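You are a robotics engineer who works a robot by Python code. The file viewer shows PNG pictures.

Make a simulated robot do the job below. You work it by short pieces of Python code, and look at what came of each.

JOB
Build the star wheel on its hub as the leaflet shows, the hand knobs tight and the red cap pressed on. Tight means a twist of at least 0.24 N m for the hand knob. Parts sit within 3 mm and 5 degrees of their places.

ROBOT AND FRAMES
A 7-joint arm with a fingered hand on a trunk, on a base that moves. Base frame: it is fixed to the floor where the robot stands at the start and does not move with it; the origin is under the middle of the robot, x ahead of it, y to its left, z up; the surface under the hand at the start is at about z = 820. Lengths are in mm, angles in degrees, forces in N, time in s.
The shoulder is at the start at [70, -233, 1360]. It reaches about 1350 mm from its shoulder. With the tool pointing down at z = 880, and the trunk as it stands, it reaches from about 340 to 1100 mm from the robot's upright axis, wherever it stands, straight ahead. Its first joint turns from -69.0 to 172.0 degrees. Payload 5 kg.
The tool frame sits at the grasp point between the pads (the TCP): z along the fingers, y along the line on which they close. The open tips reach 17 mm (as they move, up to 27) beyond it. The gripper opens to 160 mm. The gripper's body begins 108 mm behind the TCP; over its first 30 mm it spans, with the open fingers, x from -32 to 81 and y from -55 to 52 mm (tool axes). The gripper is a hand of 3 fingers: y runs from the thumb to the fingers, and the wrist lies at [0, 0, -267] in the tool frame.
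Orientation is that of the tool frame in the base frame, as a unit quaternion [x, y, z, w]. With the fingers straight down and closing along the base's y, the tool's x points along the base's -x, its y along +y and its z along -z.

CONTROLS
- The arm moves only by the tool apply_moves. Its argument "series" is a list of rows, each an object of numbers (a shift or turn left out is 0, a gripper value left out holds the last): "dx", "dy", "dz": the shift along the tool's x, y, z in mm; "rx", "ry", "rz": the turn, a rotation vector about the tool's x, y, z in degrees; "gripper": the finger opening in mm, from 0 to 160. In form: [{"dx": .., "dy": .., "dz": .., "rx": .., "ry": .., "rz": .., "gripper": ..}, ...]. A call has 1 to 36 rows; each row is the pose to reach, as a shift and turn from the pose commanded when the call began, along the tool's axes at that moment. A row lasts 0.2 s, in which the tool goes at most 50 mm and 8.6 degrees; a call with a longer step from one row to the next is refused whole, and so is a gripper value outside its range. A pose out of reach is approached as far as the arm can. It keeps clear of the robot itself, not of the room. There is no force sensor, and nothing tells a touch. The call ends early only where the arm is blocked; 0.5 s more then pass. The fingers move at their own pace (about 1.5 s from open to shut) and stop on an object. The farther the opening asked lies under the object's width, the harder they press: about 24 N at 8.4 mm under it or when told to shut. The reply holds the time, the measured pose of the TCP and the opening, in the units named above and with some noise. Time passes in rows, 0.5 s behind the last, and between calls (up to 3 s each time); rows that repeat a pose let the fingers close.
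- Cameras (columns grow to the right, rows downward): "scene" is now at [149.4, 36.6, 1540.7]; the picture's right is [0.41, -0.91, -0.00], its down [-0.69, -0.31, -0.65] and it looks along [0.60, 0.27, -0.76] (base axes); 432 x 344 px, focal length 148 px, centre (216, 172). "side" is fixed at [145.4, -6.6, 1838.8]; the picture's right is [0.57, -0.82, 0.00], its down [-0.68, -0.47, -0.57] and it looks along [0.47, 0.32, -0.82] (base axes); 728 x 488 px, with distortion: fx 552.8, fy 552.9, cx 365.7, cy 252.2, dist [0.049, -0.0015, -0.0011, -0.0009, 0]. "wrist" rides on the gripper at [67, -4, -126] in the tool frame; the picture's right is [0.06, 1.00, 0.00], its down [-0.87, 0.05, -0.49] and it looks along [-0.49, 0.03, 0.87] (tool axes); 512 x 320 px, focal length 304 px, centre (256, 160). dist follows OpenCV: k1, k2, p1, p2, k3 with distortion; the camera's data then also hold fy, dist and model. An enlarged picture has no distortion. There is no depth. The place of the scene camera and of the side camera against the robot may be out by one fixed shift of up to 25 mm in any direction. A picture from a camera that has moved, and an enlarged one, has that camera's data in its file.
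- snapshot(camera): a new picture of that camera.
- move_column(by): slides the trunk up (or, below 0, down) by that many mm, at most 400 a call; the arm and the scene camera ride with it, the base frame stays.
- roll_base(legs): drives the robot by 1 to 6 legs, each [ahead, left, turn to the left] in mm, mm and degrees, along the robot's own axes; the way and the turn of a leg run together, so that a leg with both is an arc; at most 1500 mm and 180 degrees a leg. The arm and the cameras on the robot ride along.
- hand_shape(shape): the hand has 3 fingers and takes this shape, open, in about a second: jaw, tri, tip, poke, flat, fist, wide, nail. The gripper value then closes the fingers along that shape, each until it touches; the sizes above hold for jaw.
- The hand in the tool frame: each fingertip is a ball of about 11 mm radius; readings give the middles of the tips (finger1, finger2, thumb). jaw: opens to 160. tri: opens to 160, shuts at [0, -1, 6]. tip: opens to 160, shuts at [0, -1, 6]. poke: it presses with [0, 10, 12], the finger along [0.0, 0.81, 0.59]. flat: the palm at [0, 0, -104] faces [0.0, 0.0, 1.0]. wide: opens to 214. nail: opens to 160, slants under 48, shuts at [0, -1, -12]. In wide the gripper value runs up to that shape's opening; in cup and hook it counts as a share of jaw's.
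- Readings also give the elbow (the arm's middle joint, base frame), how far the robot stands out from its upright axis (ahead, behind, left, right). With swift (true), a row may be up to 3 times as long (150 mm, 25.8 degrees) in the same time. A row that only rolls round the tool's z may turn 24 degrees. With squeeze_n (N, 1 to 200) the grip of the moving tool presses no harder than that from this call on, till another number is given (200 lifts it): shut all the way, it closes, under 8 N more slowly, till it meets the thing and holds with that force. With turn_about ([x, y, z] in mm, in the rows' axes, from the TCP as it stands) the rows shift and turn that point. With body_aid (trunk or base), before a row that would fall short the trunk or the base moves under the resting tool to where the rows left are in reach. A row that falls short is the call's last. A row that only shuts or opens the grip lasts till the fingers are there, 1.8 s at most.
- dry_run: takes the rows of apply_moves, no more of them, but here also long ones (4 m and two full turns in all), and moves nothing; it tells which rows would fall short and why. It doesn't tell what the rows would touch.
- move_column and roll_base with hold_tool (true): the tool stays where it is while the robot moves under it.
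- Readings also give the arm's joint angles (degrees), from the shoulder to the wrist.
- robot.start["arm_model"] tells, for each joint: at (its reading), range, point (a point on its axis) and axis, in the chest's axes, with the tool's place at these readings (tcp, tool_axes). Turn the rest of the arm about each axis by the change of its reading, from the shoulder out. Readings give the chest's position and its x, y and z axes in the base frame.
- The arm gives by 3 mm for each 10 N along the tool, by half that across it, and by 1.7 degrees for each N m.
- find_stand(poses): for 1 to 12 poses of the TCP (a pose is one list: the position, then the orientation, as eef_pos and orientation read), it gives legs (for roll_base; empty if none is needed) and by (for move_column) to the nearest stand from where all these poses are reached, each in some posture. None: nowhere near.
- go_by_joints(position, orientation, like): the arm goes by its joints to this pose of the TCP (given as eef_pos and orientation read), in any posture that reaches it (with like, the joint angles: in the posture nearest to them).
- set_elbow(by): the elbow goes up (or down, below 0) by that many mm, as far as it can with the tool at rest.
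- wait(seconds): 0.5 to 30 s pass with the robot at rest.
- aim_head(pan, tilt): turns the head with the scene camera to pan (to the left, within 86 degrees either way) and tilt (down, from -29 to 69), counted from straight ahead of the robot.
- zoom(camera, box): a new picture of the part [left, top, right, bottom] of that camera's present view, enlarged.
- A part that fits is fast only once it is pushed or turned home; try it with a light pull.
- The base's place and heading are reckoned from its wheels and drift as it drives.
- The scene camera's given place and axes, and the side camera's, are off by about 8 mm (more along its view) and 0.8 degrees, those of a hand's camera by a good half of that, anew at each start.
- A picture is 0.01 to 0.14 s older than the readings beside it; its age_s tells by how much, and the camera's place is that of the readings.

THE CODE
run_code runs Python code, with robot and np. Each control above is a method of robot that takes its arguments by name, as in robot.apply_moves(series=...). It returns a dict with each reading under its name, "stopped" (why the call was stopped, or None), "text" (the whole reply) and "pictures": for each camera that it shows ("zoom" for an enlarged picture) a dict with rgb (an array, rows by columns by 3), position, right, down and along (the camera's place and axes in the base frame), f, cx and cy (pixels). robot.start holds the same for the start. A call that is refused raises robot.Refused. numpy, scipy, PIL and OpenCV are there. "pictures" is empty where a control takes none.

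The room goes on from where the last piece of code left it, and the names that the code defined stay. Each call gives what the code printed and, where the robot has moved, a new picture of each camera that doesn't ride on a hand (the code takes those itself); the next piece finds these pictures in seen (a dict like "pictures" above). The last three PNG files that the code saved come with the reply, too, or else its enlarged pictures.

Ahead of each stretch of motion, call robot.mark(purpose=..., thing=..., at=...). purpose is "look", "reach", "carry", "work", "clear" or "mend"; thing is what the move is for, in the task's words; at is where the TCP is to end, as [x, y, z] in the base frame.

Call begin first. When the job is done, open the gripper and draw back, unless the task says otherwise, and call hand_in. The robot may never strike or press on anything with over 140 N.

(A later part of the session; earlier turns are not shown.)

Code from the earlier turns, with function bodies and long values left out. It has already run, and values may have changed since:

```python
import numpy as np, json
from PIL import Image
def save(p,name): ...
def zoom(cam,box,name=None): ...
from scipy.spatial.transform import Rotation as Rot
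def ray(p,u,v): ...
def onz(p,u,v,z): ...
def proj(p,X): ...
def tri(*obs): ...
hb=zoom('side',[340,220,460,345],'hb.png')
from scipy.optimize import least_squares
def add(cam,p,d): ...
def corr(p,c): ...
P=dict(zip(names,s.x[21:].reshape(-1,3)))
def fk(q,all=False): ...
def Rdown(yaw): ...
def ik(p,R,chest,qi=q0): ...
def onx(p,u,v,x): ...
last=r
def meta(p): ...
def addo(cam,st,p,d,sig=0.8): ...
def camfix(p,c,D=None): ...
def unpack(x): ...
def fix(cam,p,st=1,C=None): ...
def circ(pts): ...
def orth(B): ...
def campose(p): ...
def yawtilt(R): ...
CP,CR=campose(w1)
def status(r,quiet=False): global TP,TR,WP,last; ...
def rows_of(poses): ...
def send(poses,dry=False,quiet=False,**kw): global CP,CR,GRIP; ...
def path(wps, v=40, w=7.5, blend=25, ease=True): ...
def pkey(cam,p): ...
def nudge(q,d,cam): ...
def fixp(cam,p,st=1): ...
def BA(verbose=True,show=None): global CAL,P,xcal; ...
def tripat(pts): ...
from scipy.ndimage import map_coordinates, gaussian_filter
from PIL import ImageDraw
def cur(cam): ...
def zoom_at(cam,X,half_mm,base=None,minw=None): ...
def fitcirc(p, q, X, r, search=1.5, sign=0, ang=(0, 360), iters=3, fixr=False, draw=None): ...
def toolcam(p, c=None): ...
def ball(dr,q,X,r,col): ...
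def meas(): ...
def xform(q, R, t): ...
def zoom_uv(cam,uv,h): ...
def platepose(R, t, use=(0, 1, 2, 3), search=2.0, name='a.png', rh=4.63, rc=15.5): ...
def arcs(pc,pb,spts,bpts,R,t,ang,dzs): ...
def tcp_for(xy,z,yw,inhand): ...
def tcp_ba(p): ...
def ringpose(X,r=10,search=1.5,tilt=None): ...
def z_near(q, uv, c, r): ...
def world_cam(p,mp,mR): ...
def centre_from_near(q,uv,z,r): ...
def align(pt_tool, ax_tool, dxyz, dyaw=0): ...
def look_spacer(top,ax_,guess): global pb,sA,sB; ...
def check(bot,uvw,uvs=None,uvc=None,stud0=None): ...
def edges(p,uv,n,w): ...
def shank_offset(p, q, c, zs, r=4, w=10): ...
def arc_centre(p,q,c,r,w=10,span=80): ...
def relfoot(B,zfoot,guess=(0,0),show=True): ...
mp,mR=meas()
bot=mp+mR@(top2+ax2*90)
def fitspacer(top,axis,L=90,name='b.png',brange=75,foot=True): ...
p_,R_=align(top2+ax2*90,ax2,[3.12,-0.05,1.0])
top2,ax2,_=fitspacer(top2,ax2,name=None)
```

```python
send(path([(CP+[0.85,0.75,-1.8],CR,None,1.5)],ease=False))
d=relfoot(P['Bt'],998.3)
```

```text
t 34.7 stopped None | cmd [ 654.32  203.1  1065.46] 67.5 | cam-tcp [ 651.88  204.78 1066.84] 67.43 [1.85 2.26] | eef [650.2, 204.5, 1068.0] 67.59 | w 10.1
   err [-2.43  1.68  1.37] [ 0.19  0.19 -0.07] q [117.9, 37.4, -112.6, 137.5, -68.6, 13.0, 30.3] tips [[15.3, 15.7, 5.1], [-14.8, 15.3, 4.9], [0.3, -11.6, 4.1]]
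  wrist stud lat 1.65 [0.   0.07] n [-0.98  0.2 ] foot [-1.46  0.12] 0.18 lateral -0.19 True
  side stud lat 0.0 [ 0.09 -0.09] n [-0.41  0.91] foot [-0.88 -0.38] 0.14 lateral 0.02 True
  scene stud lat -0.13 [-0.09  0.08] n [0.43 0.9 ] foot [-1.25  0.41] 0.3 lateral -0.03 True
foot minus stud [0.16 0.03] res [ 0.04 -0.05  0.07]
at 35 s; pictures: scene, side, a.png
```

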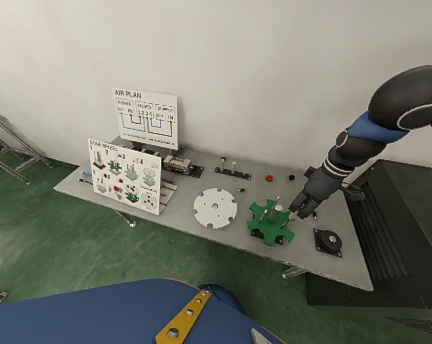

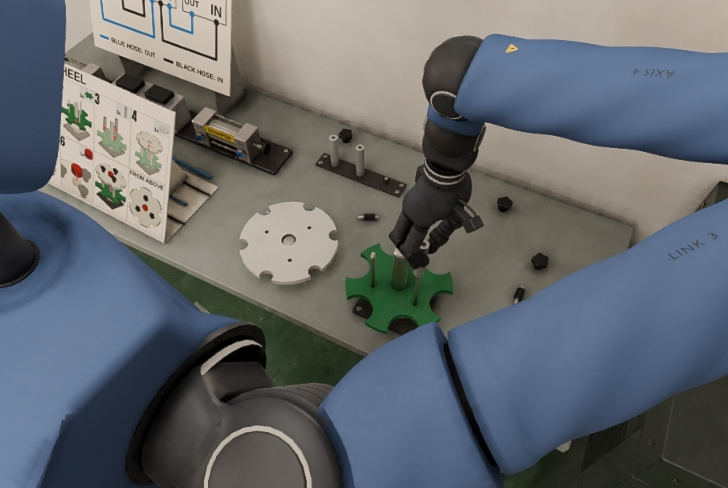

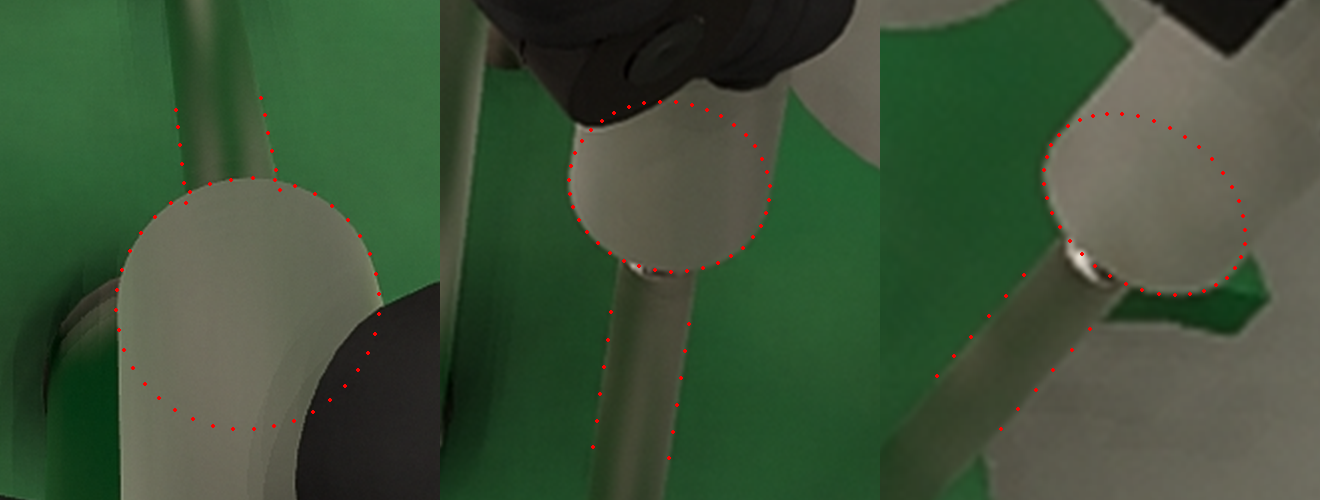

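```python
robot.mark(purpose='carry',thing='spacer',at=[651,205,956])
send(path([(CP+[0,0,-3],CR,None,1.5),(CP+[0,0,-9],CR,None,3)],ease=False))
top2,ax2,_=fitspacer(top2,ax2,name=None)
d=relfoot(P['Bt'],988)
```

```text
t 35.8 stopped None | cmd [ 654.32  203.1  1056.46] 67.5 | cam-tcp [ 651.61  205.95 1057.16] 67.48 [1.88 2.27] | eef [651.4, 204.1, 1059.3] 67.59 | w 10.1
   err [-2.71  2.84  0.7 ] [ 0.21  0.19 -0.02] q [117.4, 37.1, -113.6, 137.5, -67.9, 11.9, 30.3] tips [[15.3, 15.7, 5.1], [-14.8, 15.3, 4.9], [0.3, -11.6, 4.1]]
top [ -0.98   8.35 -17.01] lean [ 0.89 -2.45] bottom [ 0.42  4.5  72.89] res 0.5 | world foot [644.32 208.78 985.65] lean [-0.34  0.15]
  wrist stud lat 0.84 [-0.07  0.13] n [-0.98  0.19] foot [-0.95  0.86] 0.16 lateral 0.26 True
  side stud lat 0.0 [ 0.09 -0.09] n [-0.41  0.91] foot [-0.33  0.21] 0.15 lateral 0.32 True
  scene stud lat -0.0 [-0.09  0.09] n [0.43 0.9 ] foot [-0.79  0.4 ] 0.23 lateral 0.02 True
foot minus stud [-0.24  0.21] res [ 0.02 -0.03  0.04]
at 36 s; pictures: scene, side, a.png
```

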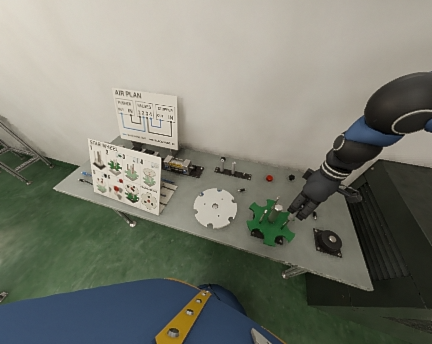

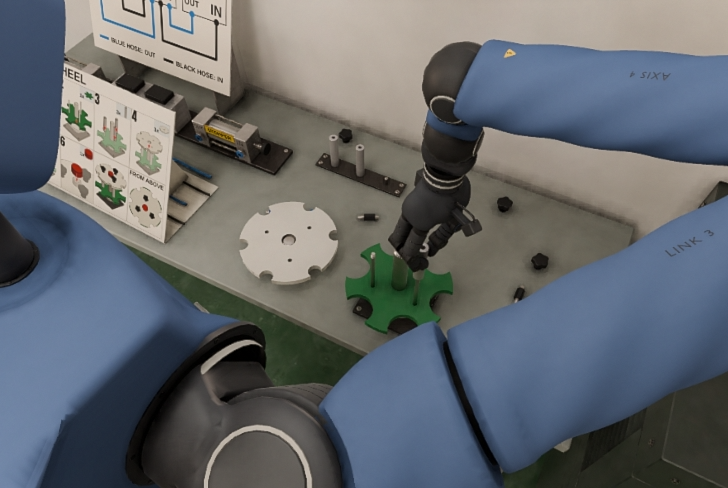

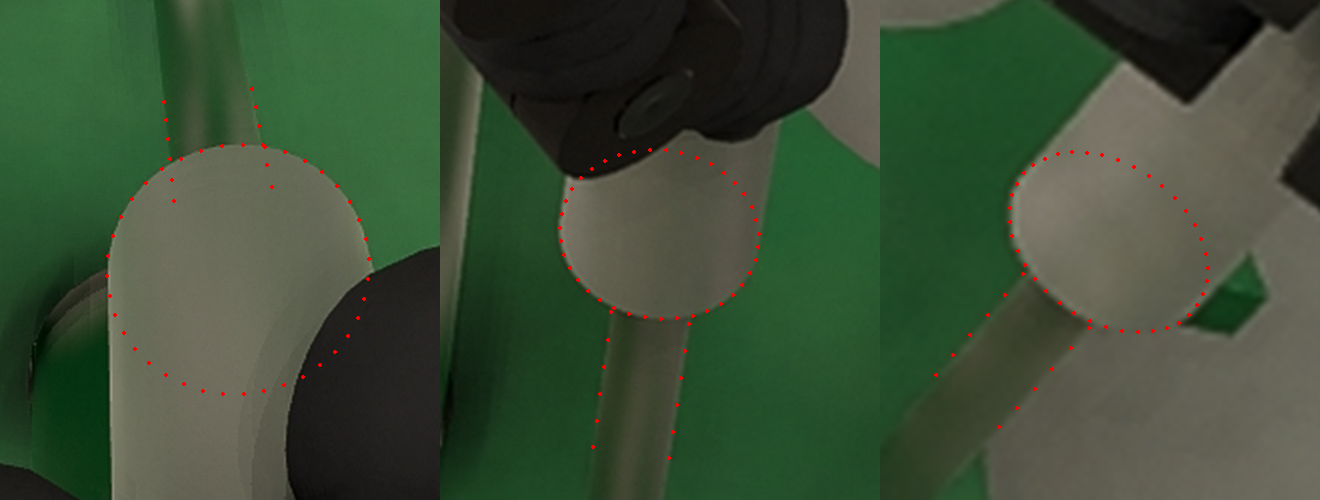

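```python
send(path([(CP+[0.9,-0.2,-103],CR,None,13)])); save(WP,'c.png')
top3,ax3,_=fitspacer(top2,ax2,name='b.png')
a=zoom_at('side',[650,230,930],70); save(a,'a.png')
```

```text
t 38.0 stopped None | cmd [655.22 202.9  953.46] 67.5 | cam-tcp [652.42 205.41 955.09] 67.45 [1.82 2.28] | eef [652.1, 203.3, 955.0] 67.66 | w 10.0
   err [-2.79  2.5   1.63] [ 0.15  0.21 -0.06] q [108.0, 35.3, -118.7, 135.0, -65.1, 0.0, 27.9] tips [[15.3, 15.7, 5.1], [-14.8, 15.3, 4.9], [0.3, -11.6, 4.1]]
top [ -0.36   8.78 -17.79] lean [ 0.89 -2.81] bottom [ 1.04  4.37 72.09] res 0.56 | world foot [644.97 207.42 883.25] lean [-0.02 -0.02]
at 38 s; pictures: scene, side, c.png, b.png, a.png
```

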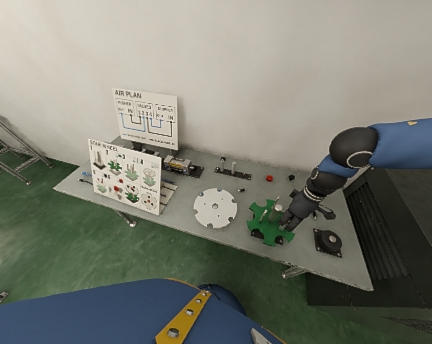

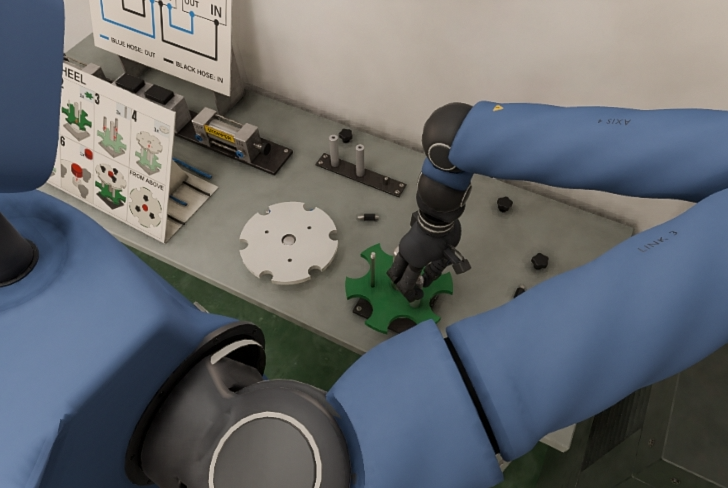

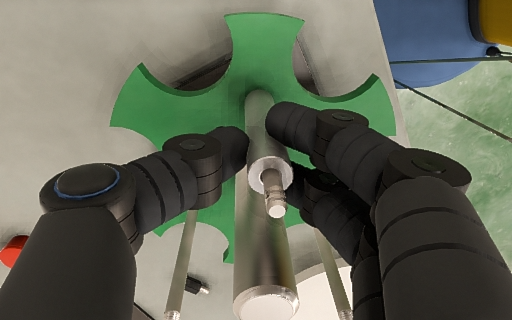

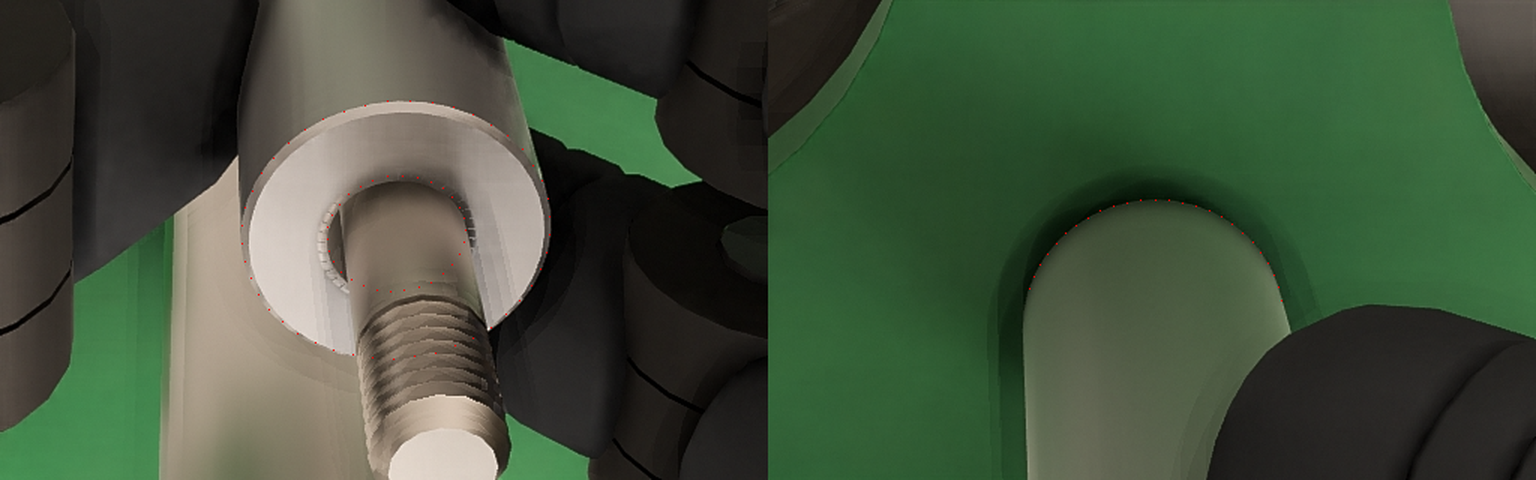

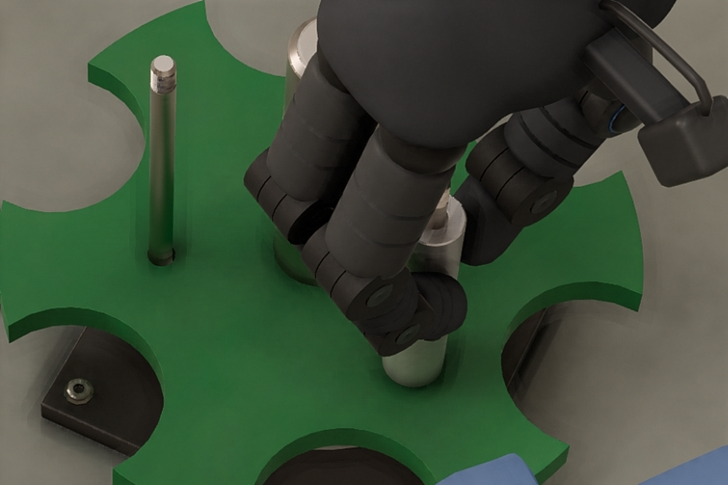

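```python
robot.mark(purpose='clear',thing='spacer',at=[655,203,1030])
send([(CP,CR,32.)]+path([(CP+[0,0,25],CR,None,20),(CP+[0,0,76],CR,None,35)],ease=False),quiet=True); print(last['gripper_width'])
robot.mark(purpose='reach',thing='spacer',at=[909,513,899])
off=np.array([-3.5,1.3,0.8]); yw=10
t1=tcp_for([908.5,519.8],899,yw,[-0.3,7.0])-off
send(path([(CP+[60,65,12],56,36),(t1+[-30,-35,95],yw+5,42),(t1+[0,0,45],yw,42,30),(t1,yw,42,18)])); save(WP,'a.png')
top,ax_,_=fitspacer([-0.3,7,-15.8],[0,0,1],name='b.png')
```

```text
31.0
t 43.6 stopped None | cmd [912.92 511.55 898.2 ] 10.0 | cam-tcp [909.64 512.25 900.08] 9.86 [0.15 0.14] | eef [909.5, 511.5, 897.7] 9.87 | w 38.4
   err [-3.28  0.69  1.88] [ 0.15  0.14 -0.14] q [98.0, 0.3, -113.6, 82.4, -67.5, 10.9, 72.5] tips [[14.7, 31.1, 6.1], [-15.1, 31.9, 7.2], [-0.6, -32.2, 4.8]]
top [ -0.56   8.26 -15.02] lean [-0.2  -0.15] bottom [-0.88  8.02 74.98] res 0.22 | world foot [908.73 520.08 823.93] lean [-0.02  0.  ]
at 44 s; pictures: scene, side, a.png, b.png
```

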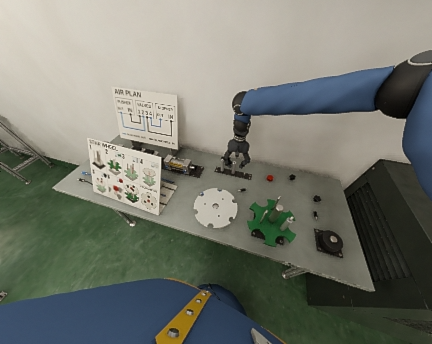

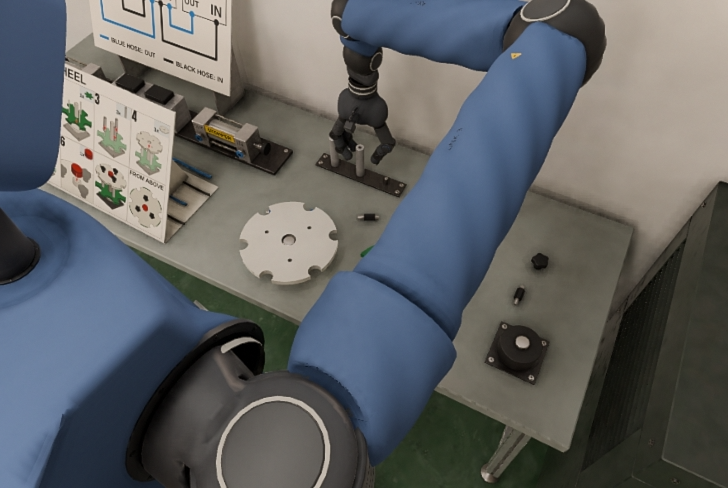

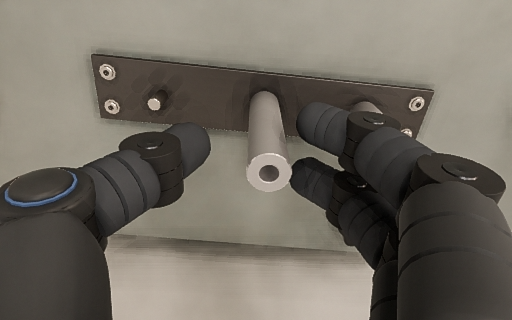

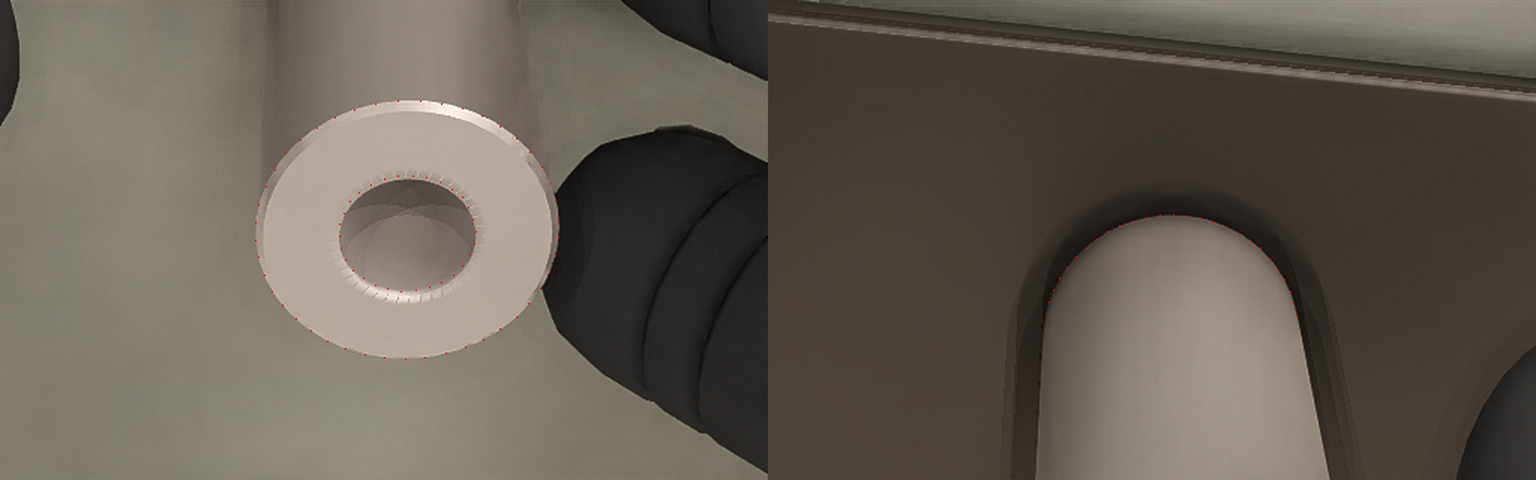

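```python
send([(CP,CR,0.)],squeeze_n=15)
top,ax_,_=fitspacer(top,ax_,name='b.png')
```

```text
t 45.5 stopped None | cmd [912.92 511.55 898.2 ] 10.0 | cam-tcp [909.64 512.18 899.89] 9.87 [0.21 0.14] | eef [909.5, 511.4, 897.5] 9.87 | w 6.6
   err [-3.28  0.63  1.69] [ 0.21  0.14 -0.13] q [97.9, 0.3, -113.6, 82.4, -67.4, 10.9, 72.5] tips [[14.9, 17.1, 6.3], [-14.9, 11.0, 5.3], [0.7, -12.4, 4.3]]
top [  3.03   5.63 -16.14] lean [-2.83  1.58] bottom [-1.42  8.11 73.72] res 0.33 | world foot [909.25 520.29 825.01] lean [2.26 2.24]
at 46 s; pictures: scene, side, b.png
```

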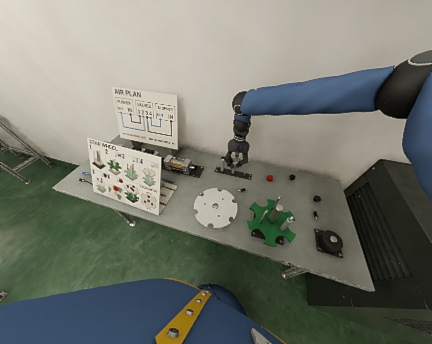

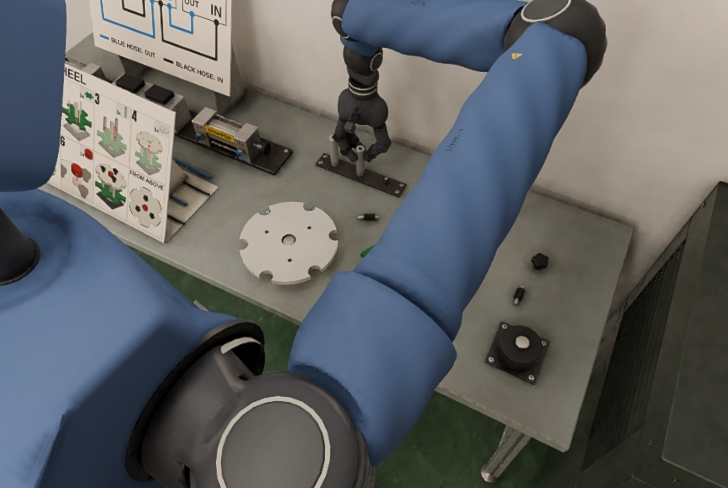

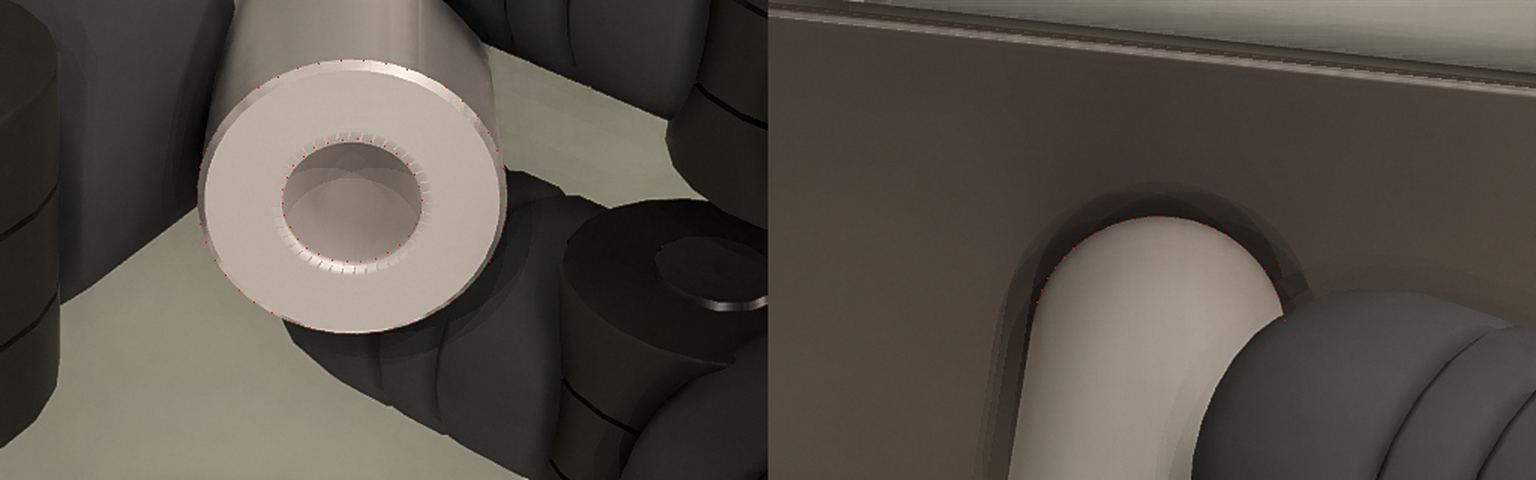

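```python
def upright(yw,ax_tool):
    R=Rdown(yw); a=R@ax_tool; rv=np.cross(a,[0,0,-1.]); n=np.linalg.norm(rv)
    return Rot.from_rotvec(rv/max(n,1e-9)*np.arcsin(n)).as_matrix()@R
R_=upright(-20,ax_); off=np.array([-2.0,1.2,1.8])
hov=np.r_[P['Ct'][:2],996.8+7]-R_@(top+ax_*90)-off
robot.mark(purpose='carry',thing='spacer',at=[716,256,956])
send(path([(CP+[-0.8,-0.8,28],CR,None,14),(CP+[-22,-28,125],5),(hov+[55,70,25],-15),(hov+[8,10,16],R_,None,30),(hov,R_,None,8)]))
top,ax_,_=fitspacer(top,ax_,name='b.png')
mp,mR=meas(); ft=mp+mR@(top+ax_*90)
d=relfoot(P['Ct'],ft[2]+2,guess=ft[:2]-P['Ct'][:2])
```

```text
t 49.2 stopped None | cmd [ 719.88  255.22 1075.89] -19.96 | cam-tcp [ 716.78  257.58 1077.02] -20.26 [-0.42  3.35] | eef [717.1, 256.6, 1077.5] -20.13 | w 7.0
   err [-3.09  2.36  1.12] [ 0.08  0.15 -0.31] q [116.1, 29.6, -110.5, 126.3, -71.3, 17.3, 114.8] tips [[14.9, 17.1, 6.3], [-14.9, 11.0, 5.3], [0.7, -12.4, 4.3]]
top [  2.6    6.73 -16.12] lean [-1.87 -1.03] bottom [-0.33  5.12 73.82] res 0.36 | world foot [ 714.64  261.22 1003.41] lean [-2.01 -2.04]
  wrist stud lat -0.18 [-0.5   0.49] n [0.29 0.96] foot [-3.58 -1.46] 0.19 lateral -2.25 False
  side stud lat 0.59 [ 0.69 -0.69] n [-0.44  0.9 ] foot [-3.   -2.87] 0.2 lateral -1.83 False
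  scene stud lat -0.1 [-0.1  0.1] n [0.25 0.97] foot [-3.57 -2.3 ] 0.2 lateral -3.01 True
at 49 s; pictures: scene, side, b.png, a.png
```

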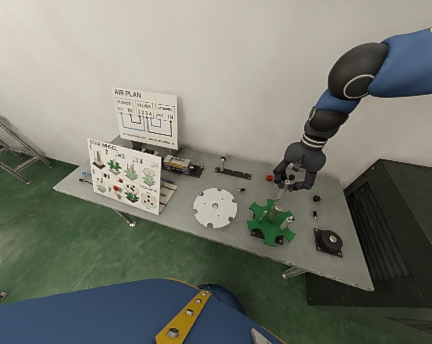

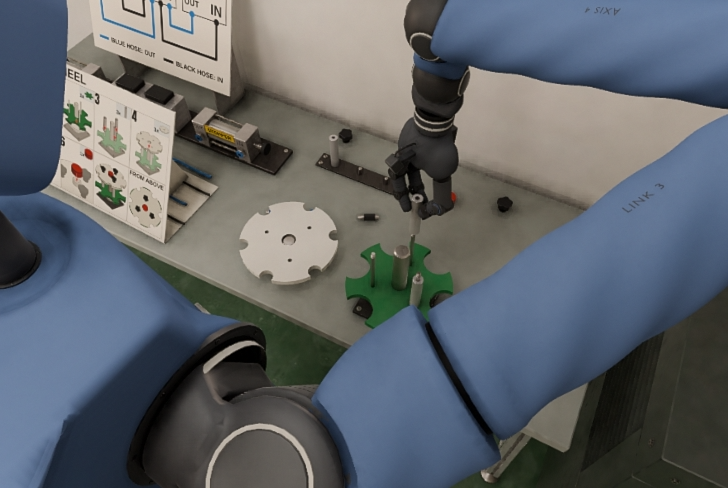

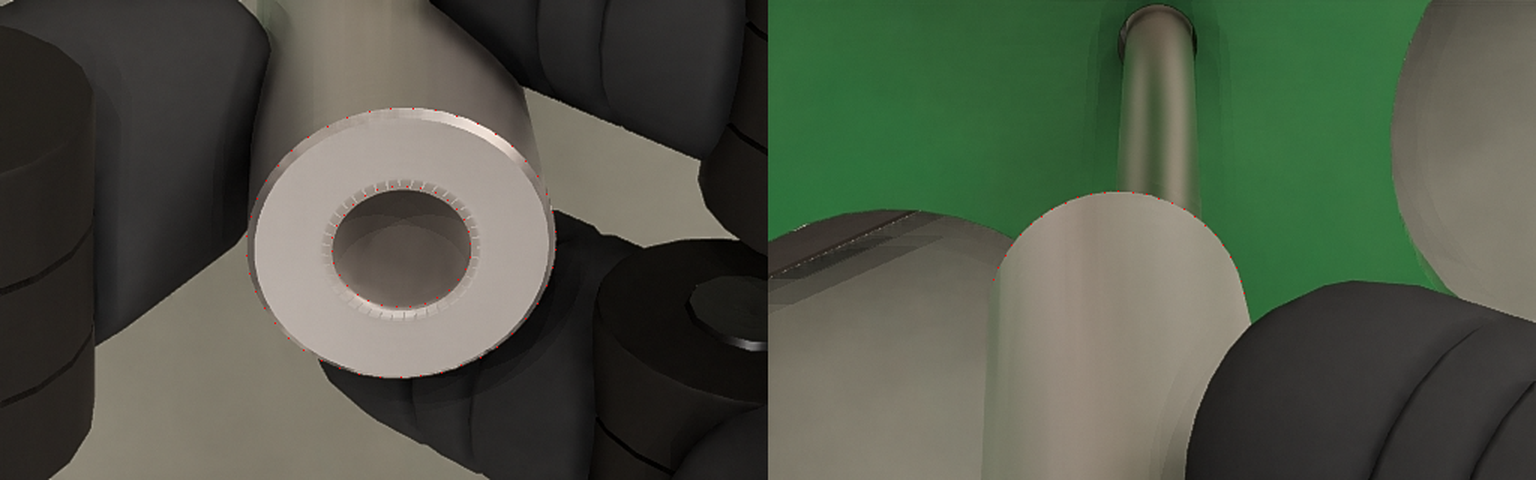

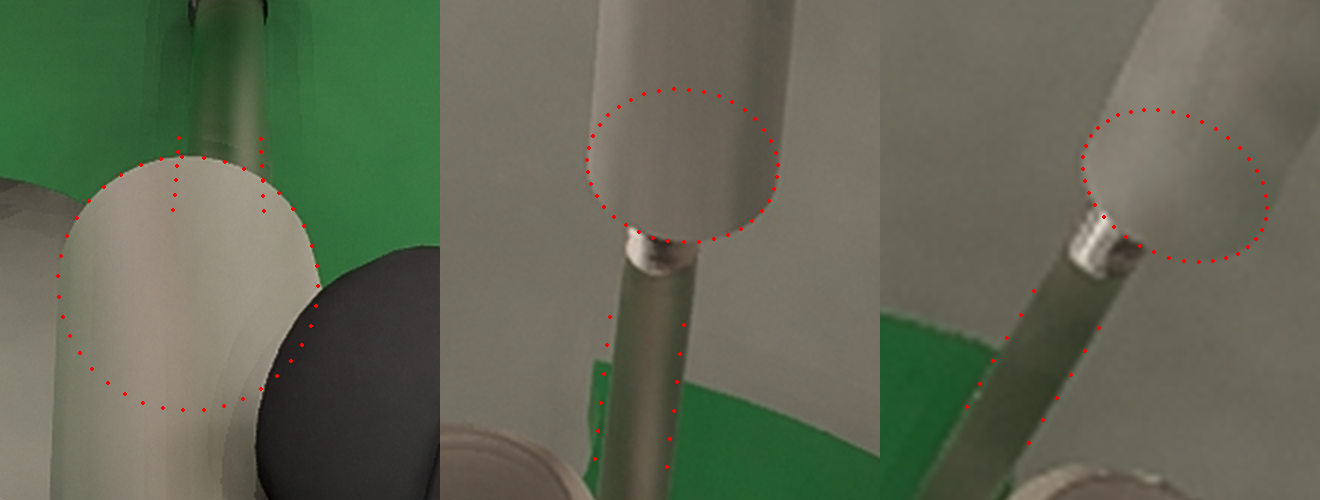

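```python
SIDEO={}
for k in 'ABC':
    SIDEO[k]=shank_offset(hb,fixp('side',hb,0),P[k+'t'],np.linspace(935,980,20),w=6); print(k,SIDEO[k])
def relfoot(k,zfoot,guess=(0,0)):
    B=P[k+'t']; mp,mR=meas(); A=[];b=[];rad=[];ims=[]
    qb=world_cam(cur('wrist'),mp,mR); X=np.r_[B[:2],985]
    pics=[('wrist',zoom_uv('wrist',proj(qb,X)[0]+[0,-10],36),10),('side',zoom_at('side',X,25),8),('scene',zoom_at('scene',X,25),4)]
    for nm,p,w in pics:
        q=world_cam(p,mp,mR) if nm=='wrist' else fixp(nm,p,1)
        c,e=arc_centre(p,q,np.r_[B[:2]+guess,zfoot+.5],10,w=w*2)
        zs=np.linspace(945,976,16)
        if nm=='wrist':
            zs=np.array([z for z in np.linspace(895,980,40) if np.linalg.norm(onz(q,*proj(q,np.r_[B[:2],z])[0],zfoot)[:2]-c[:2])>11.5])[-14:]
        if nm=='side': o,n,res=SIDEO[k]
        else: o,n,res=shank_offset(p,q,B,zs,w=w*1.5)
        d=(c-B)[:2]; ok=abs(res[0]-res[1])<0.6 and e<0.8
        print(' ',nm,'stud lat',round(o,2),np.round(res,2),'n',n,'foot',d,round(e,2),'lateral',round(d@n-o,2),ok)
        if ok: A.append(n*(0.6 if nm=='scene' else 1));b.append((d@n-o)*(0.6 if nm=='scene' else 1))
        rad.append((nm,q,c))
        S=2 if nm=='wrist' else 3 if nm=='side' else 6
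        im=Image.fromarray(p['rgb']); im=im.resize((im.width*S,im.height*S),Image.LANCZOS); dr=ImageDraw.Draw(im); th=np.linspace(0,2*np.pi,40)
        pts=np.vstack([c+10*np.c_[np.cos(th),np.sin(th),0*th]]+[[np.r_[B[:2]+n*(o+s*4),z] for z in zs[::2]] for s in (1,-1)])
        for u,v in S*proj(q,pts): dr.ellipse((u-1.5,v-1.5,u+1.5,v+1.5),fill=(255,0,0))
        u,v=S*proj(q,X)[0]; ims.append(np.array(im.crop((int(u-220),int(v-280),int(u+220),int(v+220)))))
    Image.fromarray(np.hstack(ims)).save('a.png')
    if len(A)>=2:
        d=np.linalg.lstsq(np.array(A),np.array(b),rcond=None)[0]; print('foot minus stud',d,'res',np.array(A)@d-b)
        for nm,q,c in rad[1:]:
            v=c-q['position']; h=v[:2]/np.linalg.norm(v[:2]); print('   foot z by',nm,round(zfoot+((B[:2]+d-c[:2])@h)*v[2]/np.linalg.norm(v[:2]),1))
        return d
d=relfoot('C',1005,guess=(-3.3,-2))
```

```text
A (np.float64(0.05502483889604484), array([-0.55,  0.84]), [np.float64(-0.1454129473726382), np.float64(0.14469929787772565)])
B (np.float64(-0.0018299504461475463), array([-0.41,  0.91]), [np.float64(-0.14204223171055802), np.float64(0.14086762042998366)])
C (np.float64(-0.10942126853655858), array([-0.44,  0.9 ]), [np.float64(-0.14899847322840995), np.float64(0.15127110237683217)])
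  wrist stud lat -2.79 [-0.45 -0.08] n [0.29 0.96] foot [-3.49 -1.48] 0.21 lateral 0.37 True
  side stud lat -0.11 [-0.15  0.15] n [-0.44  0.9 ] foot [-2.73 -2.74] 0.22 lateral -1.14 True
  scene stud lat -0.1 [-0.1  0.1] n [0.25 0.97] foot [-3.27 -2.34] 0.23 lateral -2.98 True
foot minus stud [ 1.05 -0.81] res [-0.84 -0.06  1.47]
   foot z by side 999.3
   foot z by scene 1000.3
at 49 s; pictures: a.png
```

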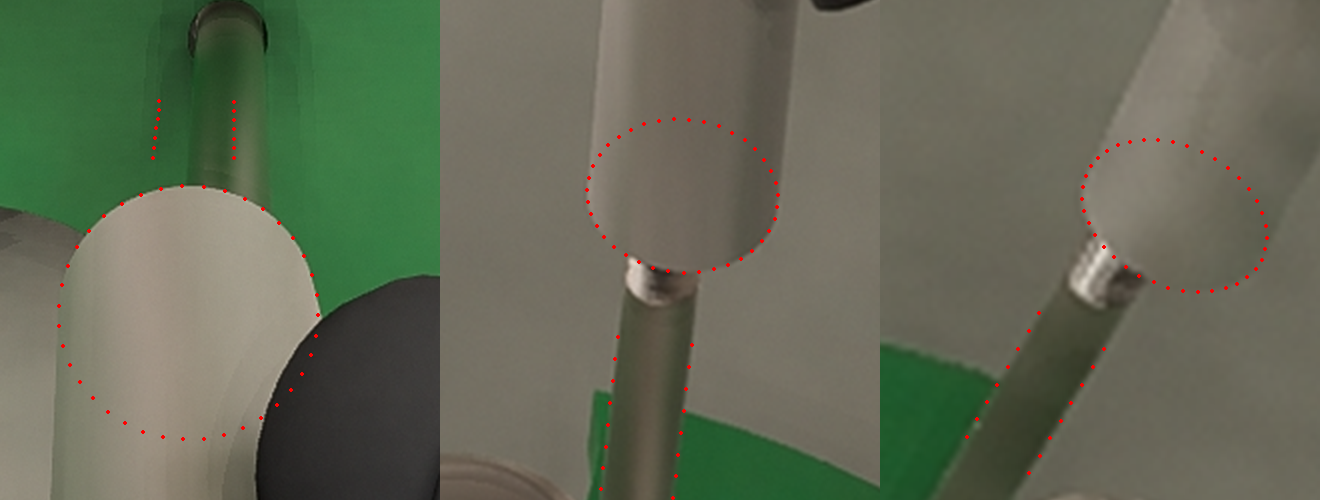

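```python
def shank_offset(p,q,c,zs,r=3.93,w=10):
    d=np.array(c[:2])-q['position'][:2]; d/=np.linalg.norm(d); n=np.array([-d[1],d[0],0]); s=np.arange(-8,8.001,0.05)
    zs=np.linspace(zs[0],zs[-1],60); X=np.array([np.r_[c[:2],z] for z in zs])[:,None,:]+n*s[None,:,None]; uv=proj(q,X.reshape(-1,3)); im=np.log(p['rgb'].astype(float)+8)
    v=np.stack([map_coordinates(im[...,k],[uv[:,1]-.5,uv[:,0]-.5],order=1,mode='nearest') for k in range(3)],-1).reshape(len(zs),len(s),3).mean(0)
    g=np.linalg.norm(np.gradient(gaussian_filter(v,(2,0)),axis=0),axis=1)
    os_=np.arange(-2.6,2.6,0.02); sc=np.sqrt(np.interp(os_+r,s,g)*np.interp(os_-r,s,g)); o=os_[sc.argmax()]
    res=[]
    for sg_ in (1,-1):
        m=np.abs(s-o-sg_*r)<0.4; res.append(s[m][g[m].argmax()]-o-sg_*r)
    return o,n[:2],res
d=relfoot('C',1005,guess=(-3.3,-2))
```

```text
wrist stud lat 0.68 [ 0.04 -0.  ] n [0.29 0.96] foot [-3.49 -1.48] 0.22 lateral -3.11 True
  side stud lat -0.11 [-0.15  0.15] n [-0.44  0.9 ] foot [-2.74 -2.74] 0.21 lateral -1.13 True
  scene stud lat -0.34 [-0.19  0.27] n [0.25 0.97] foot [-3.25 -2.37] 0.18 lateral -2.76 True
foot minus stud [-2.4  -2.45] res [ 0.07  0.   -0.12]
   foot z by side 1004.4
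   foot z by scene 1004.0
at 49 s; pictures: a.png
```

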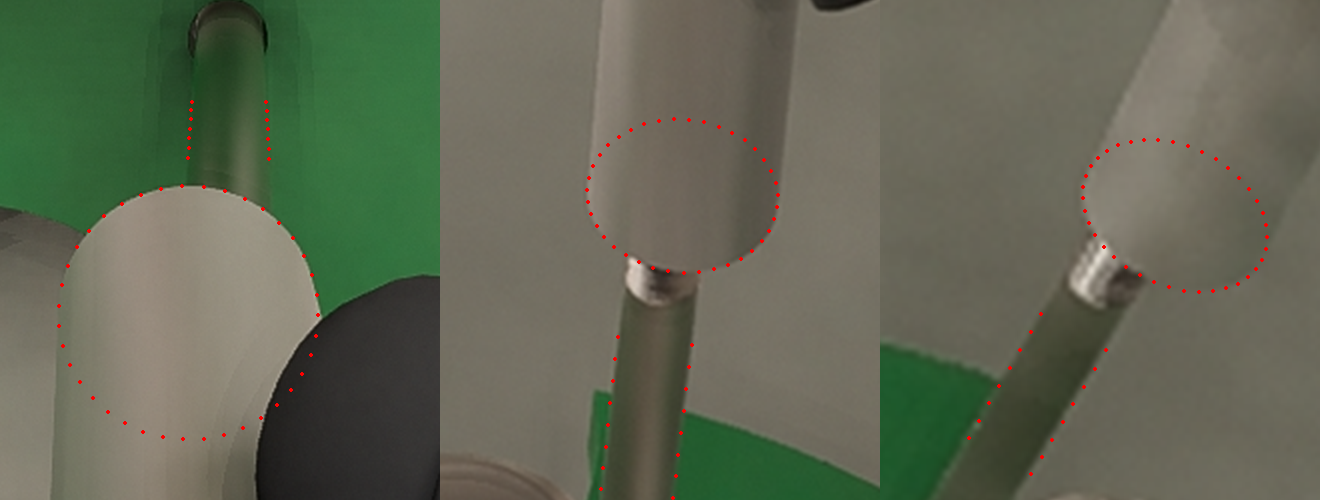

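```python
p_,R_=align(top+ax_*90,ax_,[-d[0],-d[1],-1.5])
send(path([(p_,R_,None,3),(p_+[0,0,-2.5],R_,None,2.5)],w=1.5,ease=False))
top,ax_,_=fitspacer(top,ax_,name=None)
d=relfoot('C',1000.2)
```

```text
t 50.2 stopped None | cmd [ 719.69  255.04 1071.73] -19.97 | cam-tcp [ 718.02  256.91 1073.39] -20.15 [1.54 1.21] | eef [718.1, 255.7, 1073.6] -20.18 | w 7.0
   err [-1.67  1.88  1.66] [ 0.01  0.03 -0.18] q [116.0, 31.0, -110.8, 127.9, -69.6, 14.2, 115.3] tips [[14.9, 17.1, 6.3], [-14.9, 11.0, 5.3], [0.7, -12.4, 4.3]]
top [  2.56   6.76 -16.06] lean [-1.82 -1.09] bottom [-0.3   5.05 73.88] res 0.36 | world foot [718.5  262.9  999.74] lean [ 0.1  -0.13]
  wrist stud lat 0.58 [ 0.09 -0.05] n [0.2  0.98] foot [0.52 0.04] 0.21 lateral -0.44 True
  side stud lat -0.11 [-0.15  0.15] n [-0.44  0.9 ] foot [ 0.91 -0.7 ] 0.18 lateral -0.92 True
  scene stud lat -0.38 [-0.2   0.26] n [0.25 0.97] foot [ 0.83 -0.86] 0.3 lateral -0.24 True
foot minus stud [ 0.9  -0.59] res [ 0.04 -0.   -0.06]
   foot z by side 1000.2
   foot z by scene 1000.2
at 50 s; pictures: scene, side, a.png
```

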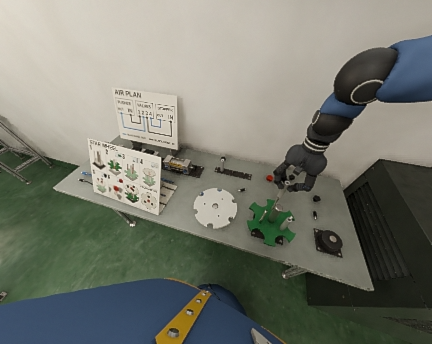

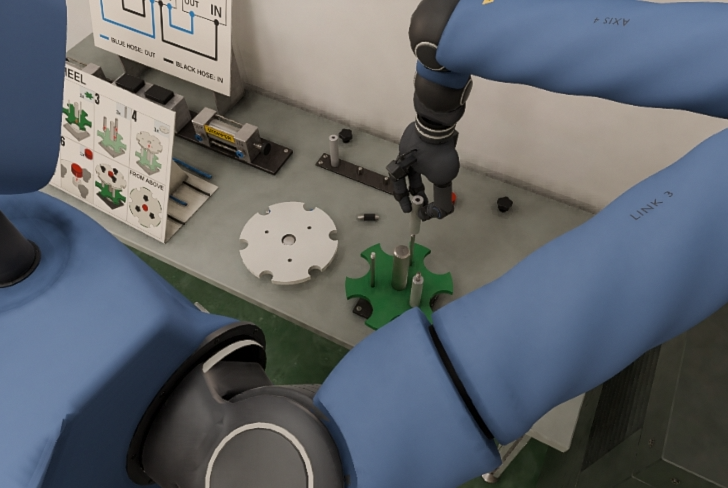

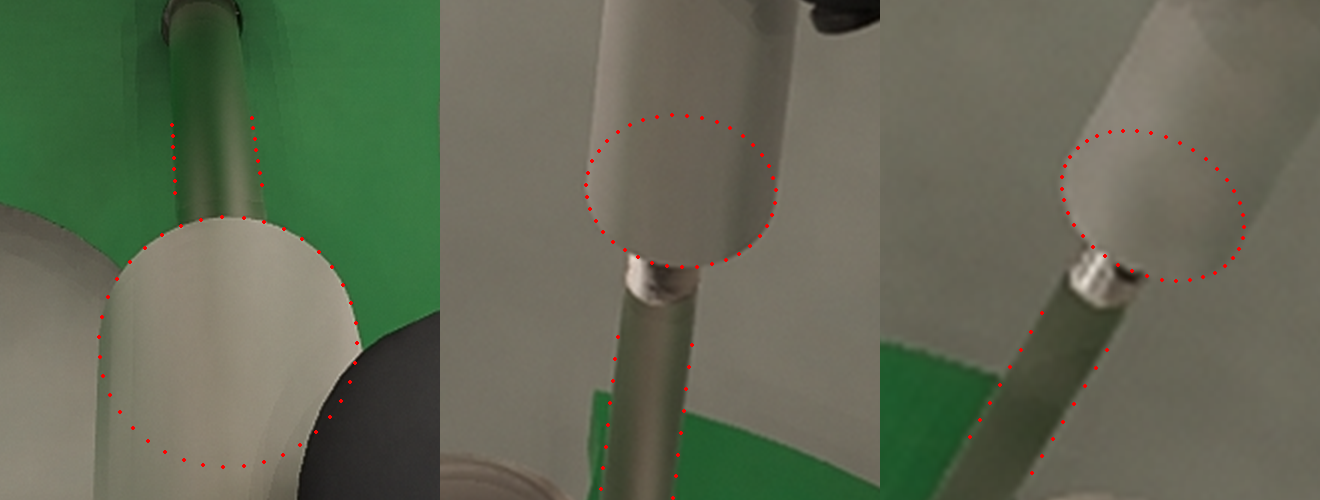

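```python
send(path([(CP+[-0.75,0.55,-2.6],CR,None,1.5)],ease=False))
d=relfoot('C',997.6)
```

```text
t 51.0 stopped None | cmd [ 718.94  255.59 1069.13] -19.97 | cam-tcp [ 716.25  255.44 1070.75] -20.19 [1.57 1.24] | eef [716.4, 255.6, 1071.1] -20.18 | w 7.0
   err [-2.69 -0.14  1.62] [ 0.05  0.05 -0.23] q [115.9, 31.1, -110.9, 128.1, -69.5, 14.0, 115.4] tips [[14.9, 17.1, 6.3], [-14.9, 11.0, 5.3], [0.7, -12.4, 4.3]]
  wrist stud lat 0.46 [ 0.06 -0.08] n [0.18 0.98] foot [-1.61 -0.27] 0.04 lateral -1.02 True
  side stud lat -0.11 [-0.15  0.15] n [-0.44  0.9 ] foot [-0.9  -0.46] 0.22 lateral 0.09 True
  scene stud lat -0.42 [-0.16  0.3 ] n [0.25 0.97] foot [-0.43 -1.04] 0.38 lateral -0.69 True
foot minus stud [-1.48 -0.64] res [ 0.12 -0.01 -0.18]
   foot z by side 998.4
   foot z by scene 999.0
at 51 s; pictures: scene, side, a.png
```

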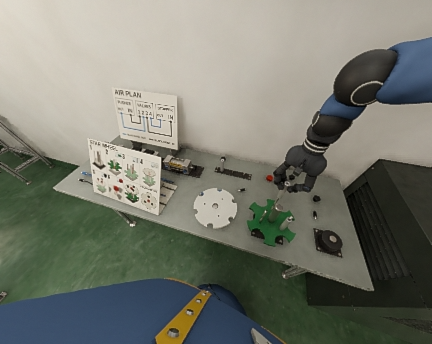

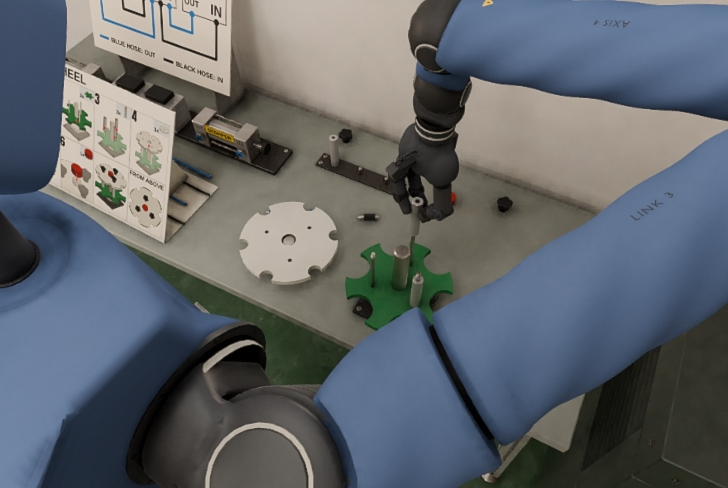

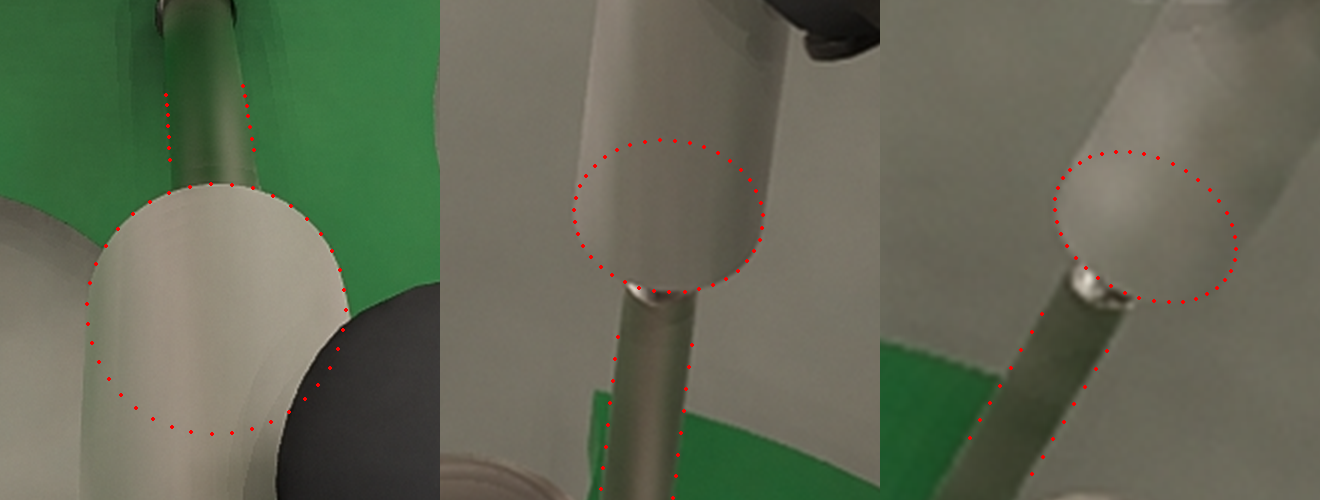

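```python
send(path([(CP+[1.1,0.5,-0.3],CR,None,1.5),(CP+[1.1,0.5,-2.8],CR,None,1.3)],ease=False))
d=relfoot('C',995.6)
top2,ax2,_=fitspacer(top,ax_,name=None)
```

```text
t 51.7 stopped None | cmd [ 720.04  256.09 1066.33] -19.97 | cam-tcp [ 716.5   257.53 1068.04] -20.28 [1.56 1.25] | eef [716.9, 256.8, 1069.4] -20.3 | w 7.0
   err [-3.54  1.44  1.71] [ 0.04  0.06 -0.31] q [115.6, 31.0, -110.9, 128.1, -69.5, 13.7, 115.5] tips [[14.9, 17.1, 6.3], [-14.9, 11.0, 5.3], [0.7, -12.4, 4.3]]
  wrist stud lat 1.08 [ 0.09 -0.05] n [0.21 0.98] foot [-0.73  1.34] 0.03 lateral 0.08 True
  side stud lat -0.11 [-0.15  0.15] n [-0.44  0.9 ] foot [-0.46  0.28] 0.2 lateral 0.57 True
  scene stud lat -0.42 [-0.21  0.25] n [0.25 0.97] foot [-0.61 -0.14] 0.37 lateral 0.14 True
foot minus stud [-0.75  0.26] res [ 0.03 -0.   -0.04]
   foot z by side 996.0
   foot z by scene 995.9
top [  1.72   6.63 -15.1 ] lean [-1.48 -0.69] bottom [-0.59  5.55 74.86] res 0.66 | world foot [717.55 264.17 993.98] lean [-0.1   0.38]
at 52 s; pictures: scene, side, a.png
```

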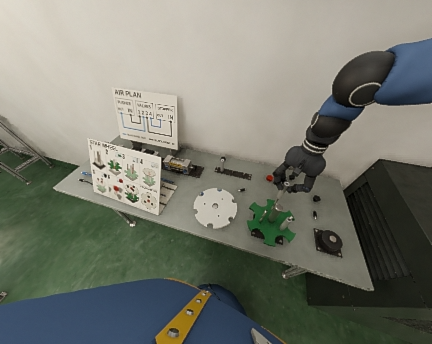

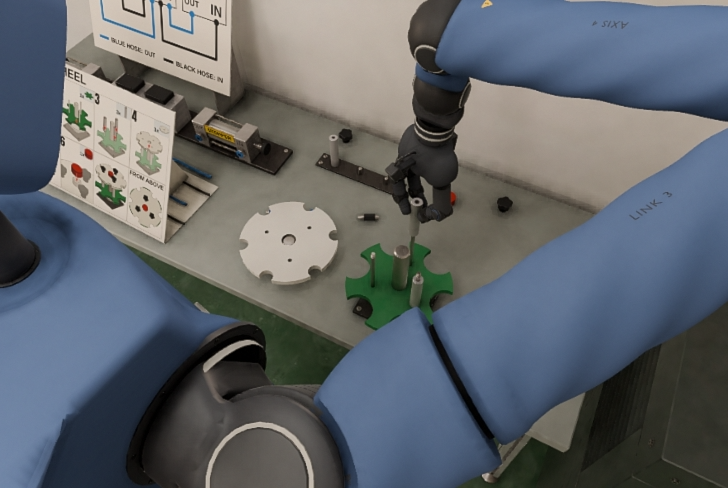

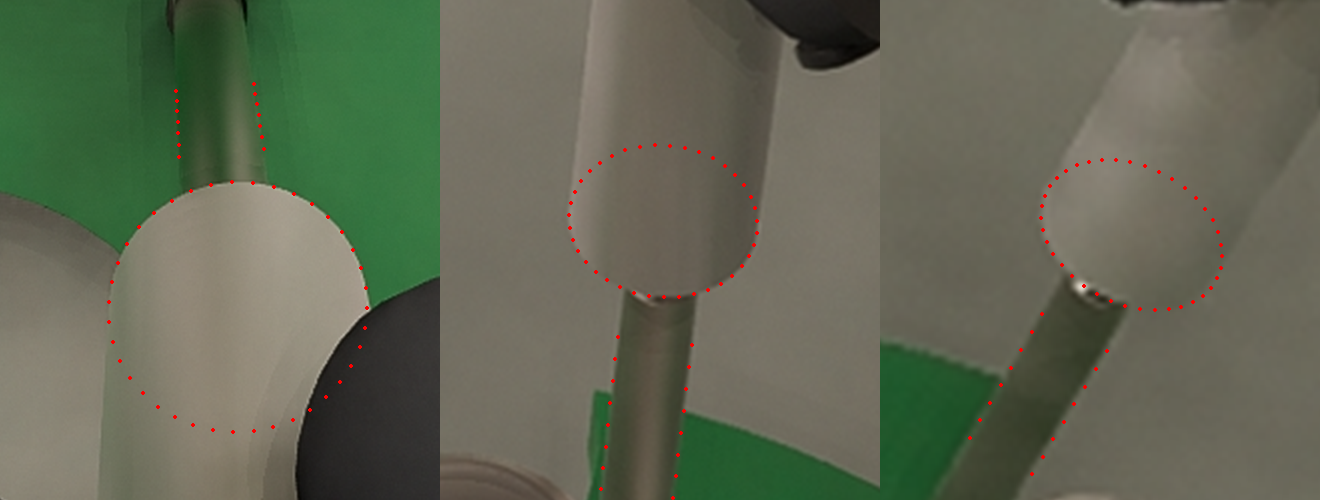

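```python
send(path([(CP+[0.6,0.0,-1.2],CR,None,1.5),(CP+[0.6,0.0,-6.5],CR,None,2)],ease=False))
d=relfoot('C',989.5)
top2,ax2,_=fitspacer(top,ax_,name=None)
```

```text
t 52.7 stopped None | cmd [ 720.64  256.09 1059.83] -19.97 | cam-tcp [ 718.76  257.93 1060.31] -20.18 [1.56 1.28] | eef [718.5, 256.6, 1060.5] -20.18 | w 7.0
   err [-1.89  1.84  0.48] [ 0.03  0.1  -0.21] q [114.9, 30.9, -111.2, 127.8, -69.3, 13.0, 115.1] tips [[14.9, 17.1, 6.3], [-14.9, 11.0, 5.3], [0.7, -12.4, 4.3]]
  wrist stud lat 1.42 [ 0.1  -0.09] n [0.21 0.98] foot [0.01 1.56] 0.23 lateral 0.11 True
  side stud lat -0.11 [-0.15  0.15] n [-0.44  0.9 ] foot [-0.3  -0.41] 0.2 lateral -0.12 True
  scene stud lat -0.46 [-0.17  0.29] n [0.25 0.97] foot [-0.52  0.08] 0.27 lateral 0.41 True
foot minus stud [0.46 0.09] res [ 0.08 -0.   -0.13]
   foot z by side 988.3
   foot z by scene 988.3
top [  1.32   6.72 -14.81] lean [-0.88 -0.85] bottom [-0.07  5.38 75.17] res 0.58 | world foot [718.88 264.29 985.37] lean [-0.73  0.42]
at 53 s; pictures: scene, side, a.png
```

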